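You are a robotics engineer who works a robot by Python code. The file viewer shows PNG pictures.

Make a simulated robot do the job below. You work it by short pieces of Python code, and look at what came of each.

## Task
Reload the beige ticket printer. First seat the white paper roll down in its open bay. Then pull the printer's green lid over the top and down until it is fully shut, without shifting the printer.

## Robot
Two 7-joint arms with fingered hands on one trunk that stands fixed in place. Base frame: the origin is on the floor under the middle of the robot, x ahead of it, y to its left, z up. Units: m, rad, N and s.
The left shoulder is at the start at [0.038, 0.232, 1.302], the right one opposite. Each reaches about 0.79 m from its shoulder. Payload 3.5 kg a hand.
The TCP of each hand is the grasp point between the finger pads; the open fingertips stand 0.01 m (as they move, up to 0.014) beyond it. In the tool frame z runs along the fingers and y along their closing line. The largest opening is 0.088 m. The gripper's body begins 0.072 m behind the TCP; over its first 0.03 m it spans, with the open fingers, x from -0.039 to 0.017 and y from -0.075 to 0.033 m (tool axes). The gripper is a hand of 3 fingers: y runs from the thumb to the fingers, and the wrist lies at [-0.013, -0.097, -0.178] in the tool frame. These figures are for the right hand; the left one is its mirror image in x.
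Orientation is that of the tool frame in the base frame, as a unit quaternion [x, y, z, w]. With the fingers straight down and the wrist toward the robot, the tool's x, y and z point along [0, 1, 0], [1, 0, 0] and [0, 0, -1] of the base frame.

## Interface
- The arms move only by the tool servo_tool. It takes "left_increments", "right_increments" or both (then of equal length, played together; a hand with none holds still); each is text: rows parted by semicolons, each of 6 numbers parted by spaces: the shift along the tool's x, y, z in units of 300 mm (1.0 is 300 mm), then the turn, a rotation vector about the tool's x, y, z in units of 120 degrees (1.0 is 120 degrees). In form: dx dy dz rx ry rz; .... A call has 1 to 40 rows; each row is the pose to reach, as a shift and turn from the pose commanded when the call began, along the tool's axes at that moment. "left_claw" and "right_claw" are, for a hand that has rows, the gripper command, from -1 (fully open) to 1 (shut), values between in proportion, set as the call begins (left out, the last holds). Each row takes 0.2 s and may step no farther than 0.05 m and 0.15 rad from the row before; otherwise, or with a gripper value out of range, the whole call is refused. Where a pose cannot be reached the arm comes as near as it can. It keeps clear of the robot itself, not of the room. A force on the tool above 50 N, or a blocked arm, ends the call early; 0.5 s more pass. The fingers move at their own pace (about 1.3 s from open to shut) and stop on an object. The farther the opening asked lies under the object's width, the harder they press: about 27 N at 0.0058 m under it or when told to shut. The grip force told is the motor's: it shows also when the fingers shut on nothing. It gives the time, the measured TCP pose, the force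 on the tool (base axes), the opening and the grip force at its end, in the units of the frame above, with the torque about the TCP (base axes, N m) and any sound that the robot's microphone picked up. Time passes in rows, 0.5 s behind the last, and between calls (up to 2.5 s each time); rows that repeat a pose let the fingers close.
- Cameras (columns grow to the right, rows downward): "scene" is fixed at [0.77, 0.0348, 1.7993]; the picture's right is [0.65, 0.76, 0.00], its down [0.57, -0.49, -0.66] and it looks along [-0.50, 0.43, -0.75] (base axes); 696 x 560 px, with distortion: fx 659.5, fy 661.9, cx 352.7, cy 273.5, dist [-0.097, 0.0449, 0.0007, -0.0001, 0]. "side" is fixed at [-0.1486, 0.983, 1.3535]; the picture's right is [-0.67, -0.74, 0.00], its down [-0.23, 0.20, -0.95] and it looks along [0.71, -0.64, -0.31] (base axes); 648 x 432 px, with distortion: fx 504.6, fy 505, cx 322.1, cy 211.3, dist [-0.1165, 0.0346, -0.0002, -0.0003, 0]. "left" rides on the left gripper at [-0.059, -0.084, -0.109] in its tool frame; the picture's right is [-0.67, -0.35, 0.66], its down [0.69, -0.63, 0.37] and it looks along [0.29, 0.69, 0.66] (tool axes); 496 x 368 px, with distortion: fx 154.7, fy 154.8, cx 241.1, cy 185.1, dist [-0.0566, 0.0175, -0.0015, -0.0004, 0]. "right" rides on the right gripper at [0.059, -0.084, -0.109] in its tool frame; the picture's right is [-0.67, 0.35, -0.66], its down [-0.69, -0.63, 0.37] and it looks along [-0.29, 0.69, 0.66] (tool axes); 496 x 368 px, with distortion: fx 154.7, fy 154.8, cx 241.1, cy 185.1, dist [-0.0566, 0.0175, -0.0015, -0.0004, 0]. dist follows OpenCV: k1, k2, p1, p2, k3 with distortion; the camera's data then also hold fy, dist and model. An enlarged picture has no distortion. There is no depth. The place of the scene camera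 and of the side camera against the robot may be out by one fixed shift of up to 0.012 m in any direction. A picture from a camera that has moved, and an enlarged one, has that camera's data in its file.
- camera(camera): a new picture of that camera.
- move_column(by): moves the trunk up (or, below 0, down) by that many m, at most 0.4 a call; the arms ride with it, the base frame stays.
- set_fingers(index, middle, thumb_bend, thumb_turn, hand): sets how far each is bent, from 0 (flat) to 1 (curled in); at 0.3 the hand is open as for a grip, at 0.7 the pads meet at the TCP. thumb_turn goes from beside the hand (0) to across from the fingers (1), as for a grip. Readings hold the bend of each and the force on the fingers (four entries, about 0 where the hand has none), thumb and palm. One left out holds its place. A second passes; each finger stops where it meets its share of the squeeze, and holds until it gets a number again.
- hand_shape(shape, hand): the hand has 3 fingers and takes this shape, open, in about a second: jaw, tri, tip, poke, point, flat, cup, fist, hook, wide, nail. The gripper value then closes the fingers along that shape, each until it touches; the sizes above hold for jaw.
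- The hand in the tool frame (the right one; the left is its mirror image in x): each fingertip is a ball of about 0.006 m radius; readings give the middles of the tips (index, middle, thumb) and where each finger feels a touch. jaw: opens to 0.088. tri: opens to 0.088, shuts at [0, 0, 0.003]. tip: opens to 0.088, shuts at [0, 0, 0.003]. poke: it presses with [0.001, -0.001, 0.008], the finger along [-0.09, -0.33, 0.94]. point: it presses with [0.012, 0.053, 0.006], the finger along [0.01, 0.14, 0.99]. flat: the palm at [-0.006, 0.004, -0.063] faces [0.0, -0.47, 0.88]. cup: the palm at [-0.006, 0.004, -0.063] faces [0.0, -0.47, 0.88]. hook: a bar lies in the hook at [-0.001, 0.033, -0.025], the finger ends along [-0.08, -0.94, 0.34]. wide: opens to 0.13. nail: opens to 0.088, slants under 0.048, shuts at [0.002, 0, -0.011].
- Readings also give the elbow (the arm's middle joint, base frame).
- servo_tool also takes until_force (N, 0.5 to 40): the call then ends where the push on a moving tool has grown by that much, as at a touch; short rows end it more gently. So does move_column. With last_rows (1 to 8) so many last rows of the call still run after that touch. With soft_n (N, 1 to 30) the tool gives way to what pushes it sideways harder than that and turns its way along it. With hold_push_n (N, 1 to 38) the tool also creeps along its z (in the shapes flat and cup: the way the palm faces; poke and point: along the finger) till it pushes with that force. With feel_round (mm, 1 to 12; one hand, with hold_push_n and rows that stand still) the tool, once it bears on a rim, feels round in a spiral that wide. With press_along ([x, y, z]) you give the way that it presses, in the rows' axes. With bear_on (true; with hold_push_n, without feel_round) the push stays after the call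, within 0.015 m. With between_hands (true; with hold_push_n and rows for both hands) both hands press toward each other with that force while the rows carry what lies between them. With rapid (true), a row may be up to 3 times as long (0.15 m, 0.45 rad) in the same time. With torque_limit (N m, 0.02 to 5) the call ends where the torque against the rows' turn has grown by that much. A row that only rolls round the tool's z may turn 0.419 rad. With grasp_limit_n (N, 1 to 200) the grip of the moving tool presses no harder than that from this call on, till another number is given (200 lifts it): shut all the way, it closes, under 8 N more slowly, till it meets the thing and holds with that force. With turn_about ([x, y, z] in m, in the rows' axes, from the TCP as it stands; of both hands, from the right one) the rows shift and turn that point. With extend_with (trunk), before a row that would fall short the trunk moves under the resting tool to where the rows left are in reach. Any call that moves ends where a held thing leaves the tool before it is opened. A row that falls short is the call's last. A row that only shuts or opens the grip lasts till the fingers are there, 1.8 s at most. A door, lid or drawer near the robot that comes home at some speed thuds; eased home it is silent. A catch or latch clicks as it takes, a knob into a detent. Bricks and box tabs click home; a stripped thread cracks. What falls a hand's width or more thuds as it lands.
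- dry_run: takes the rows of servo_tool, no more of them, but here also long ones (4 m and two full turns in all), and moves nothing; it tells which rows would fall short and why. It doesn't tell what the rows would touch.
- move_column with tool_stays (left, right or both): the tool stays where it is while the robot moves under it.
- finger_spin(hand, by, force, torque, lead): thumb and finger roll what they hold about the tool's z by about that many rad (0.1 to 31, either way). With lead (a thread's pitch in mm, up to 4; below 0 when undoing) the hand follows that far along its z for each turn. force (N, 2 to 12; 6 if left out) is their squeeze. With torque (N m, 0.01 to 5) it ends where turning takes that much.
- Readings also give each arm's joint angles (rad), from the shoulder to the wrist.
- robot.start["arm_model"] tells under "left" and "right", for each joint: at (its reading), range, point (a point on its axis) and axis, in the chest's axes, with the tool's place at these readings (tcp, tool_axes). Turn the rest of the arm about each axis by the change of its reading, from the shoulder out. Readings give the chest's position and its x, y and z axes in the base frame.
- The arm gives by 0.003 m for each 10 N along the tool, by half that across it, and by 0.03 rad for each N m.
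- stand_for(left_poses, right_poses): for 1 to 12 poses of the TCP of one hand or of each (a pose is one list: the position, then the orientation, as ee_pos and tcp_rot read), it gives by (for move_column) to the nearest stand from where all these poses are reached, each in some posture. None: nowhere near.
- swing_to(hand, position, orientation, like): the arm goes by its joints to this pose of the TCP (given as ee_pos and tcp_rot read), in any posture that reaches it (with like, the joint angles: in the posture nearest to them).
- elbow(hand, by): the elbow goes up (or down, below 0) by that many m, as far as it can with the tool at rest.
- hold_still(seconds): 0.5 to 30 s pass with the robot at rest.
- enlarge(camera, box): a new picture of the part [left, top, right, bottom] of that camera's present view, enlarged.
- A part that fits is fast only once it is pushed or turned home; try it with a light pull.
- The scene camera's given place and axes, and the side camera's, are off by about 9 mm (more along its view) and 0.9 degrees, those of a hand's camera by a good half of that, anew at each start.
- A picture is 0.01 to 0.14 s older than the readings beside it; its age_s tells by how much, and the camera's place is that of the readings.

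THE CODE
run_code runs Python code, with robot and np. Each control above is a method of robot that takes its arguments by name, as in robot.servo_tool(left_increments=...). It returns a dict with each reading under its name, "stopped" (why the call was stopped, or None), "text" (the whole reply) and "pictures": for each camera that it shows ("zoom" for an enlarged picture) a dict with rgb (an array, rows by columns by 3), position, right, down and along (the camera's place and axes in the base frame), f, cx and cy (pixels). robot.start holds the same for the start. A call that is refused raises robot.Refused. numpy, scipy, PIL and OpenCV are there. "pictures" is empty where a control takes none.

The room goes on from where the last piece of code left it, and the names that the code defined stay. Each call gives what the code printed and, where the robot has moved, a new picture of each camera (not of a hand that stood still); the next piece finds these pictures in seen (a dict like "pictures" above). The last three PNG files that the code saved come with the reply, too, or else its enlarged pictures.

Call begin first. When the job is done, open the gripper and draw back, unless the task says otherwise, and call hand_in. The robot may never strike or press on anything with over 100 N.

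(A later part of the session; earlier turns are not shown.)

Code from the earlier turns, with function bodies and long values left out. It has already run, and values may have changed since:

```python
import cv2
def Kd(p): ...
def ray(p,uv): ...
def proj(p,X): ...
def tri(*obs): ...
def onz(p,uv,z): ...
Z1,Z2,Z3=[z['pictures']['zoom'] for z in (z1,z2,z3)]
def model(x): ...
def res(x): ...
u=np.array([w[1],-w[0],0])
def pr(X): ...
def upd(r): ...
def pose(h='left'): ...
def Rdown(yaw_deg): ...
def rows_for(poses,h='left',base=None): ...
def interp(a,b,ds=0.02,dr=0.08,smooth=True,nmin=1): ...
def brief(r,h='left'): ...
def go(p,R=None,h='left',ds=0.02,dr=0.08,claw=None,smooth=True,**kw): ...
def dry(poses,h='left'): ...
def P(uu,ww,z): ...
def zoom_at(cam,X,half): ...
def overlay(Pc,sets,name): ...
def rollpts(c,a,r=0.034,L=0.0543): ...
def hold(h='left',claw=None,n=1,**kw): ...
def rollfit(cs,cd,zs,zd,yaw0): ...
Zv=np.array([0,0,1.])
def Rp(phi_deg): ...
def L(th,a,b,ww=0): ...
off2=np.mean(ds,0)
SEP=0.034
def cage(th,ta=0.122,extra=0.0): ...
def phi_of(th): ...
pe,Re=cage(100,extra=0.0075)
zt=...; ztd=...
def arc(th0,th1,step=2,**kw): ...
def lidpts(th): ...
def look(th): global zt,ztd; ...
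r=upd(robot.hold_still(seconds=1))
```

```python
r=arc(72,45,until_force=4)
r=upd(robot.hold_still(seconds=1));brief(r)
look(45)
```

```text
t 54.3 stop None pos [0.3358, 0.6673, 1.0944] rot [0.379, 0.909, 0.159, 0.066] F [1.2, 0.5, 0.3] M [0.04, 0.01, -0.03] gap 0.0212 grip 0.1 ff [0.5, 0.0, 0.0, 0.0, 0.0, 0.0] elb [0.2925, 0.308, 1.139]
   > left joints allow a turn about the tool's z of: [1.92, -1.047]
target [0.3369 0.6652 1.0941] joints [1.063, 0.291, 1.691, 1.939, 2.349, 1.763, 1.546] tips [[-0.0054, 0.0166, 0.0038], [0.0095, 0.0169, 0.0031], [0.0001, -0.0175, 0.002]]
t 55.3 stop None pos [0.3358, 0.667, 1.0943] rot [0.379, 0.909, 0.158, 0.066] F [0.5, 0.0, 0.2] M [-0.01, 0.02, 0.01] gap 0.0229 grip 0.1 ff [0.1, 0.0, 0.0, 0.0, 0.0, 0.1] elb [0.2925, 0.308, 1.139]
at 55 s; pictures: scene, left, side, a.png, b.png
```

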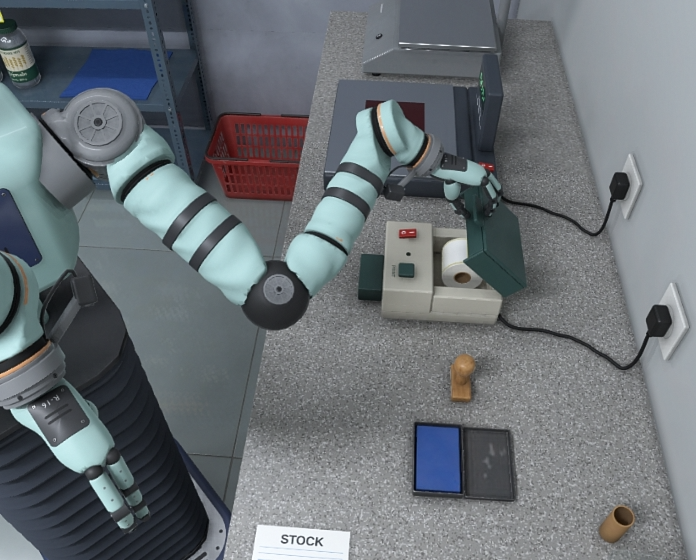

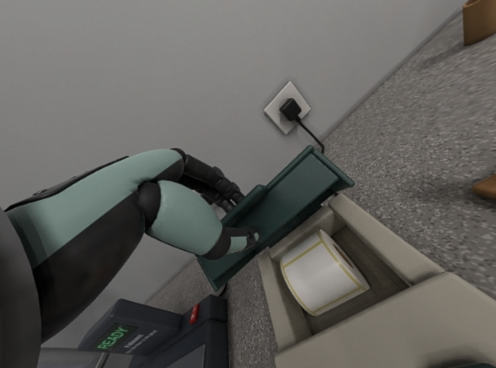

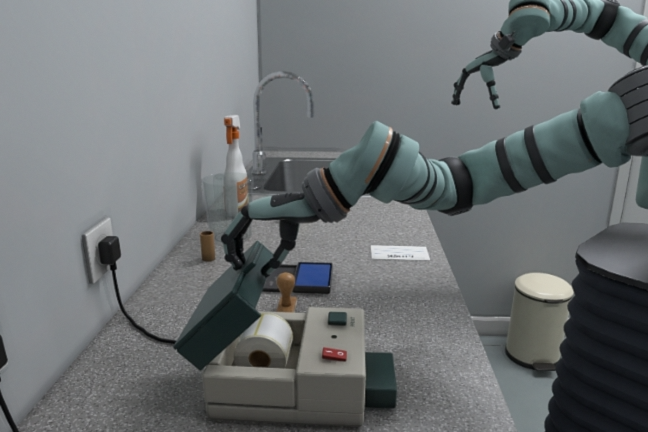

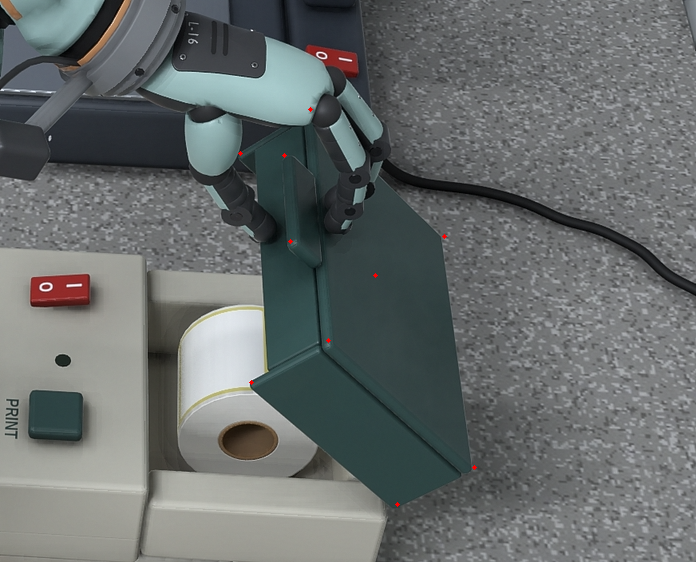

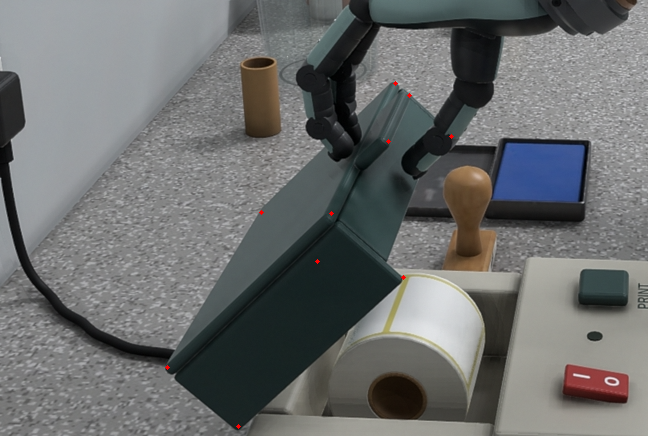

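```python
r=hold(claw=0.32,n=2)
SEP=0.043
def cage(th,ta=0.123,extra=0.0):
    ph=phi_of(th);R=Rp(ph);d=np.radians(90-th-ph)
    tb=0.0515-SEP*np.cos(d)+extra
    return L(th,ta,tb)+off2-R.apply([0,-SEP/2,0.003]),R
r=arc(45,18,until_force=4)
r=upd(robot.hold_still(seconds=1));brief(r)
look(18)
```

```text
t 56.0 stop None pos [0.3358, 0.667, 1.0942] rot [0.379, 0.909, 0.158, 0.066] F [0.2, -0.3, -0.2] M [-0.01, 0.01, 0.02] gap 0.0298 grip 0.0 ff [0.0, 0.0, 0.0, 0.1, 0.0, 0.1] elb [0.2925, 0.308, 1.139]
   > left joints allow a turn about the tool's z of: [1.92, -1.047]
t 59.5 stop None pos [0.3101, 0.6371, 1.0534] rot [0.364, 0.885, 0.269, 0.112] F [0.4, -0.2, 0.3] M [-0.01, -0.02, 0.01] gap 0.0301 grip 0.1 ff [0.1, 0.0, 0.0, 0.0, 0.1, 0.1] elb [0.2894, 0.2577, 1.1211]
   > left joints allow a turn about the tool's z of: [2.618, -1.745]
target [0.3095 0.638  1.0539] joints [1.072, 0.126, 1.979, 2.117, 2.831, 1.642, 1.326] tips [[-0.0047, 0.0213, 0.003], [0.0086, 0.0212, 0.0035], [0.0004, -0.0213, 0.0021]]
t 60.5 stop None pos [0.3101, 0.6372, 1.0535] rot [0.364, 0.885, 0.268, 0.112] F [0.2, -0.2, -0.5] M [0.0, 0.02, 0.0] gap 0.0302 grip 0.0 ff [0.1, 0.1, 0.0, 0.1, 0.0, 0.0] elb [0.2894, 0.2577, 1.1211]
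at 60 s; pictures: scene, left, side, a.png, b.png
```

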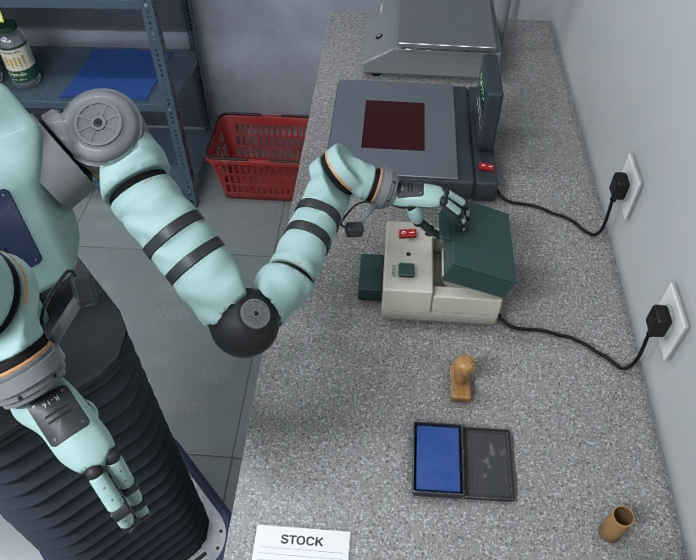

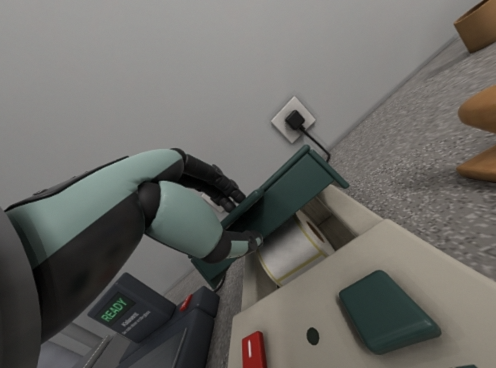

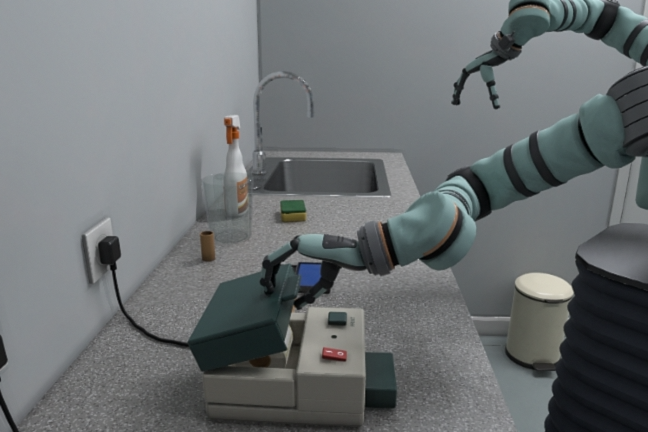

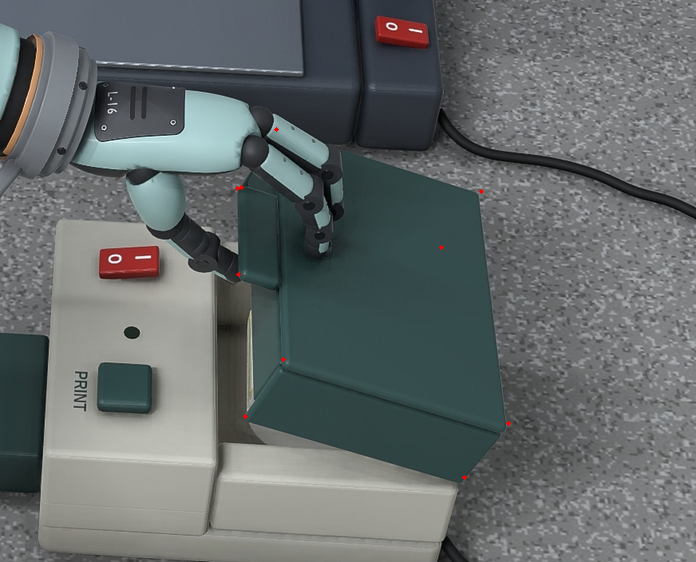

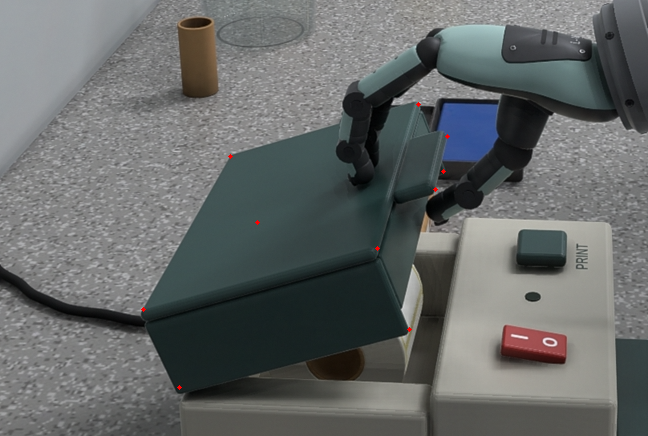

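```python
def press(th,ph=27,fa=0.102,fb=0.0525):
    R=Rp(ph);return L(th,fa,fb)+off2-R.apply([0,SEP/2,0.003]),R
ps=interp(pose(),press(19),ds=0.003,dr=0.02)
ps2=[press(t) for t in np.arange(18,-6.1,-1)]
print(pr(ps2[-1][0]+ps2[-1][1].apply([0,-SEP/2,0.003])-off2))
r=dry(ps+ps2)
if 'every row' in r['text']:
    r=upd(robot.servo_tool(left_increments=rows_for(ps),until_force=4));brief(r)
    if not r['stopped']:
        r=upd(robot.servo_tool(left_increments=rows_for(ps2),until_force=4));brief(r)
        print(r['left_joint angles'],r['left_fingertips'])
    r=upd(robot.hold_still(seconds=1));brief(r)
    look(0)
```

```text
[-0.0302 -0.      1.012 ]
every row is in reach
left fingertips at the last pose, as now bent (base frame): [[0.305, 0.626, 1.026], [0.295, 0.636, 1.026], [0.274, 0.603, 1.007]]
t 62.1 stop None pos [0.3081, 0.6335, 1.0585] rot [0.375, 0.897, 0.216, 0.09] F [-0.3, -0.5, 0.1] M [-0.04, 0.01, 0.03] gap 0.0299 grip 0.0 ff [0.1, 0.1, 0.0, 0.0, 0.1, 0.0] elb [0.318, 0.2732, 1.1753]
   > left joints allow a turn about the tool's z of: [1.92, -1.571]
t 67.6 stop stopped in row 25 (left hand): the force on the tool changed by as much as was asked; the commanded pose now lies on the row's line, as far along as the tool got pos [0.286, 0.6157, 1.0283] rot [0.375, 0.896, 0.218, 0.091] F [-0.1, 0.8, 1.6] M [0.04, -0.01, 0.0] gap 0.0308 grip 0.1 ff [0.0, 2.4, 0.0, 0.0, 0.0, 0.1] elb [0.3116, 0.2631, 1.16]
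   > left joints allow a turn about the tool's z of: [2.094, -1.571]
   > heard: click
   > stopped in row 25 (left hand): the force on the tool changed by as much as was asked; the commanded pose now lies on the row's line, as far along as the tool got
[1.208, 0.197, 2.155, 2.162, 2.649, 1.765, 1.072] [[-0.0047, 0.0213, 0.003], [0.0086, 0.0212, 0.0035], [-0.0008, -0.0215, 0.0024]]
t 68.6 stop None pos [0.2861, 0.6157, 1.0287] rot [0.375, 0.896, 0.218, 0.091] F [0.4, 0.8, 2.8] M [0.06, 0.0, 0.0] gap 0.0304 grip 0.1 ff [0.1, 3.1, 0.0, 0.0, 0.1, 0.0] elb [0.3116, 0.2631, 1.16]
at 69 s; pictures: scene, left, side, a.png, b.png
```

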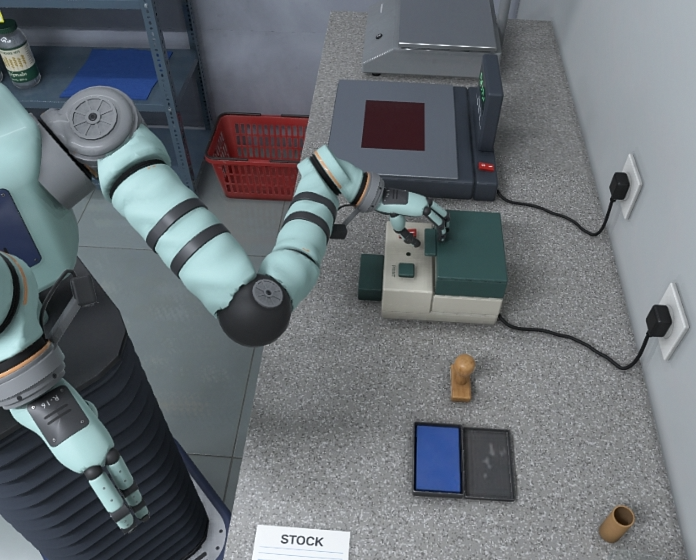

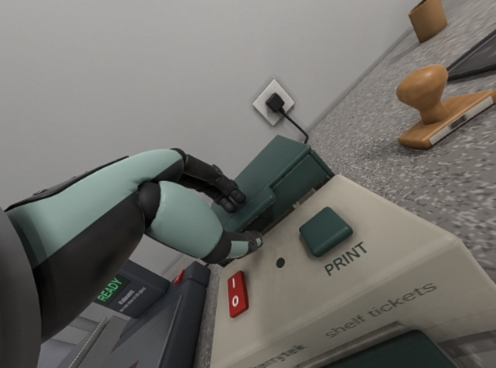

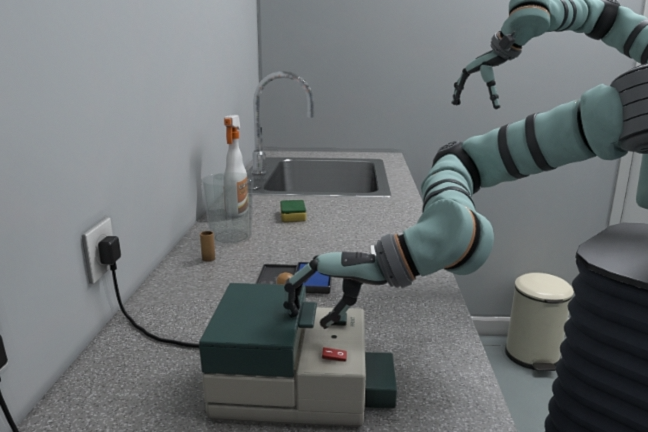

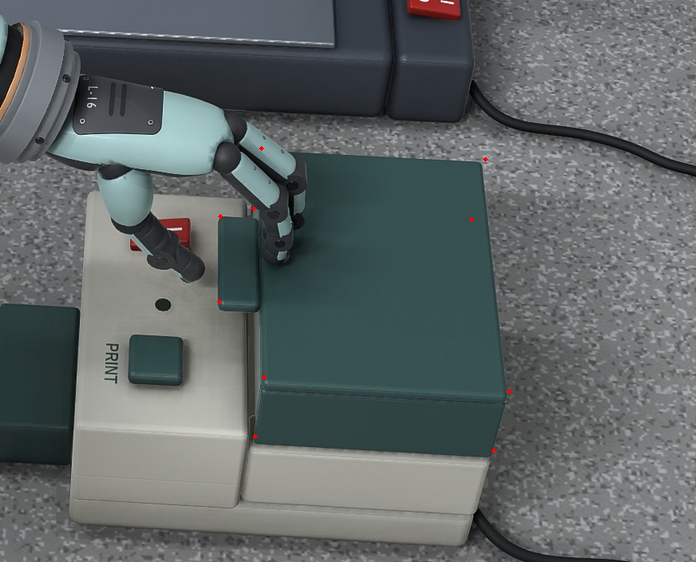

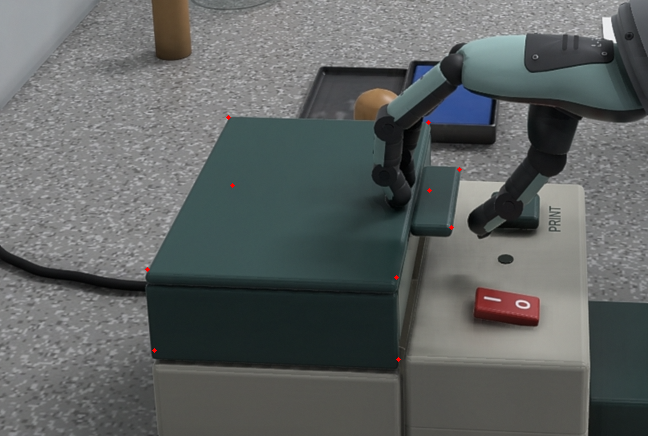

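```python
p,R=pose()
r=go(p+[0,0,-0.004],R,ds=0.0007,until_force=4,smooth=False)
r=upd(robot.hold_still(seconds=0.5));brief(r)
p,R=pose()
ret=[(p+Zv*0.008-u*0.002,R),(p+Zv*0.03-u*0.015,R),(p+Zv*0.16-u*0.03,Rp(10))]
r=dry(ret)
if 'every row' in r['text']:
    r=go(*ret[0],ds=0.003)
    r=go(*ret[1],ds=0.005,until_force=4)
    if not r['stopped']:
        r=go(*ret[2],ds=0.015,dr=0.05)
        r=hold(claw=-1,n=3)
zt=zoom_at('scene',P(0.02,0,0.98),95);ztd=zoom_at('side',P(0.02,0,0.98),115)
```

```text
t 70.0 stop stopped in row 4 (left hand): the force on the tool changed by as much as was asked; the commanded pose now lies on the row's line, as far along as the tool got pos [0.2871, 0.617, 1.0271] rot [0.375, 0.897, 0.218, 0.088] F [0.9, -0.4, 1.9] M [0.04, -0.07, 0.0] gap 0.0312 grip 0.0 ff [0.0, 2.2, 0.0, 0.1, 0.0, 0.0] elb [0.3116, 0.2631, 1.16]
   > left joints allow a turn about the tool's z of: [2.094, -1.571]
   > stopped in row 4 (left hand): the force on the tool changed by as much as was asked; the commanded pose now lies on the row's line, as far along as the tool got
t 70.5 stop None pos [0.2869, 0.617, 1.027] rot [0.376, 0.896, 0.218, 0.088] F [0.7, 0.6, 2.5] M [0.04, -0.02, -0.04] gap 0.0312 grip 0.0 ff [0.0, 2.1, 0.1, 0.0, 0.0, 0.0] elb [0.3116, 0.2631, 1.16]
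every row is in reach
left fingertips at the last pose, as now bent (base frame): [[0.284, 0.609, 1.187], [0.273, 0.618, 1.187], [0.25, 0.583, 1.181]]
t 71.4 stop None pos [0.284, 0.6153, 1.034] rot [0.376, 0.897, 0.217, 0.089] F [-0.6, 0.2, 0.1] M [0.0, 0.0, 0.01] gap 0.0312 grip 0.0 ff [0.1, 0.0, 0.0, 0.1, 0.1, 0.1] elb [0.3114, 0.2669, 1.1594]
   > left joints allow a turn about the tool's z of: [1.92, -1.571]
t 73.2 stop None pos [0.2775, 0.6062, 1.0561] rot [0.376, 0.896, 0.217, 0.089] F [-0.7, -1.1, -0.1] M [-0.02, -0.02, -0.01] gap 0.0312 grip 0.1 ff [0.0, 0.1, 0.0, 0.0, 0.0, 0.1] elb [0.3151, 0.2601, 1.1652]
   > left joints allow a turn about the tool's z of: [1.745, -1.745]
t 75.4 stop None pos [0.2647, 0.5971, 1.189] rot [0.379, 0.921, 0.083, 0.034] F [-0.6, -0.5, 0.6] M [-0.02, -0.01, 0.0] gap 0.0312 grip 0.1 ff [0.0, 0.0, 0.0, 0.0, 0.0, 0.0] elb [0.3367, 0.2982, 1.2746]
   > left joints allow a turn about the tool's z of: [6.283, -2.094]
t 80.9 stop None pos [0.2648, 0.5967, 1.1888] rot [0.379, 0.921, 0.083, 0.034] F [0.4, 0.1, -0.1] M [0.0, 0.04, 0.01] gap 0.0831 grip 0.0 ff [0.0, 0.0, 0.1, 0.0, 0.0, 0.1] elb [0.3358, 0.2969, 1.2756]
   > left joints allow a turn about the tool's z of: [6.283, -2.094]
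at 81 s; pictures: scene, left, side, 126_zoom.png, 128_zoom.png
```

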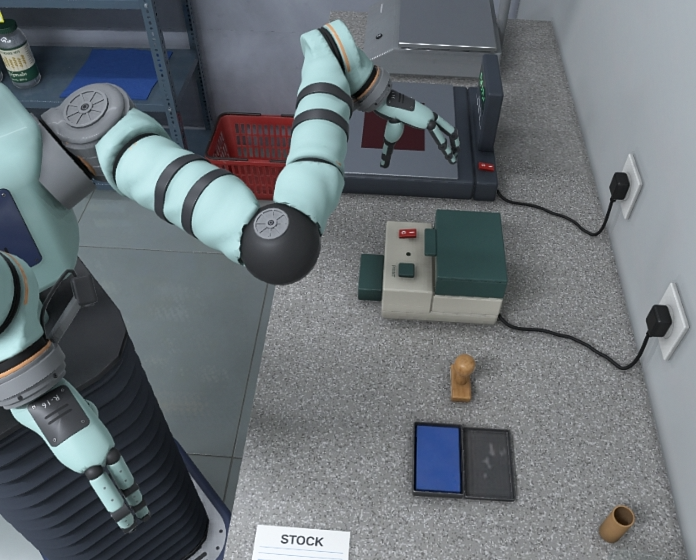

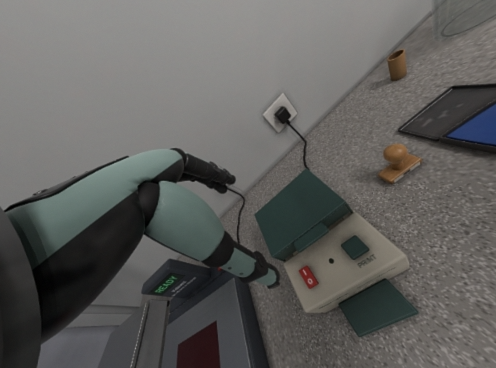

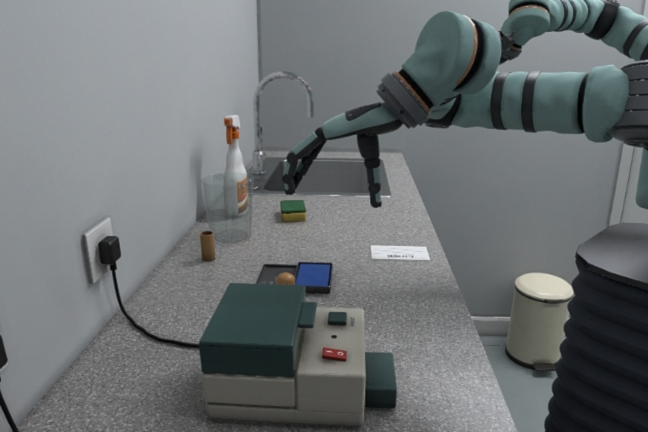

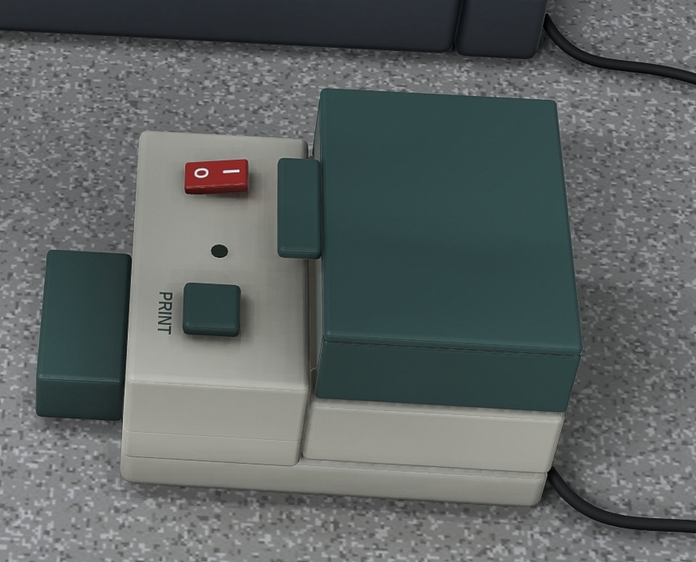

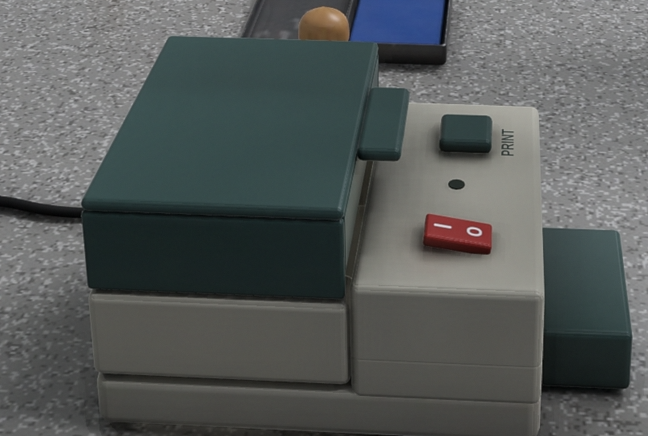

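```python
for k,(a,b) in {'top_front_far':((321,89),(343,211)),'top_back_far':((556,101),(83,202)),'top_front_near':((325,335),(376,44)),'top_back_near':((581,350),(168,38))}.items():
    X,e=tri((zt,a),(ztd,b));print(k,pr(X),e)
n1=robot.enlarge(camera='scene',box=[340,170,580,350])['pictures']['zoom']
n3=robot.enlarge(camera='side',box=[120,220,420,432])['pictures']['zoom']
def shift(a,b,box):
    x0,y0,x1,y1=box
    g=lambda p:cv2.cvtColor(p['rgb'],cv2.COLOR_RGB2GRAY)
    m=cv2.matchTemplate(g(b)[y0-10:y1+10,x0-10:x1+10],g(a)[y0:y1,x0:x1],cv2.TM_CCOEFF_NORMED)
    _,v,_,l=cv2.minMaxLoc(m);return (l[0]-10,l[1]-10),round(v,3)
print(shift(Z1,n1,(115,180,230,345)),shift(Z3,n3,(420,170,590,400)))
zz=robot.enlarge(camera='side',box=[195,335,315,415])
```

```text
top_front_far [0.0035 0.0757 1.0311] [0.0002 0.0002]
top_back_far [0.1125 0.0759 1.0314] [0.0005 0.0005]
top_front_near [ 0.0039 -0.0772  1.0319] [0. 0.]
top_back_near [ 0.1123 -0.0771  1.032 ] [0.0008 0.0008]
((0, 0), 0.96) ((0, 0), 0.946)
at 81 s; pictures: 130_zoom.png, 131_zoom.png, 132_zoom.png
```

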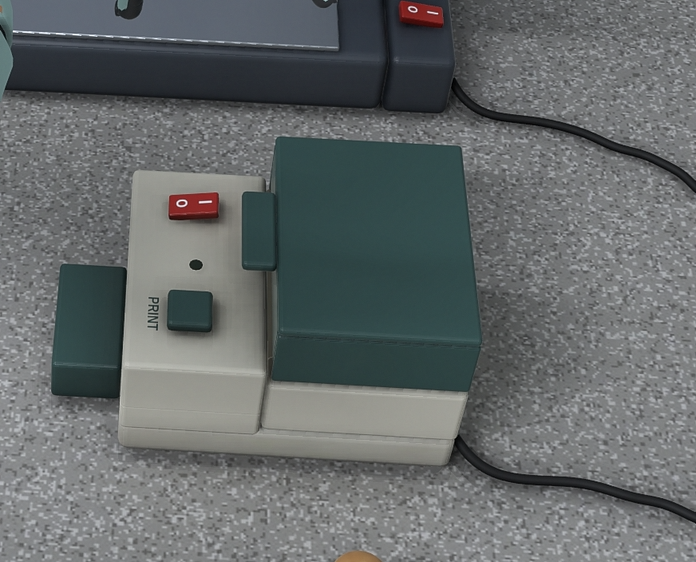

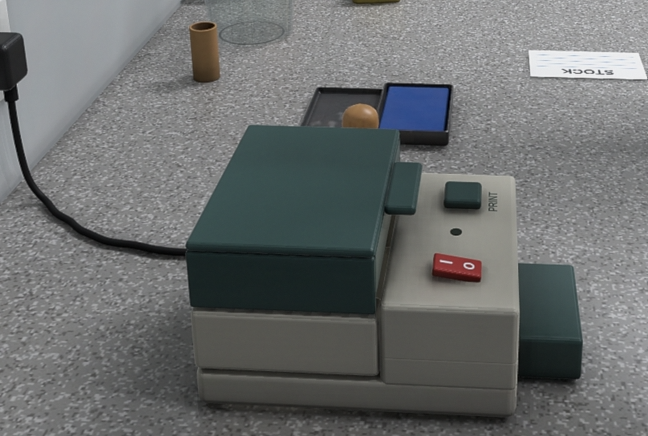

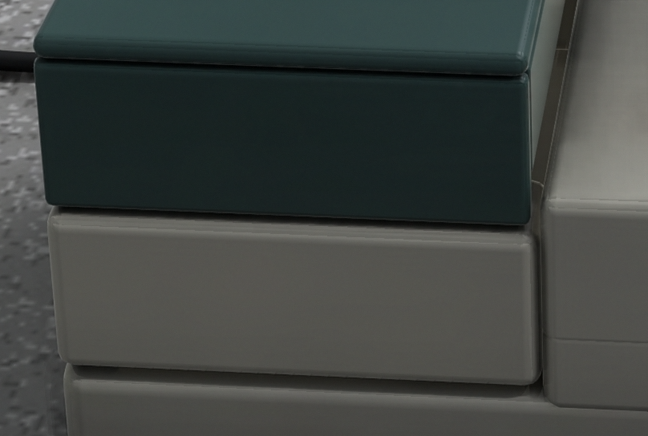

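Request:
hand_in()

```text
Handed in.
```

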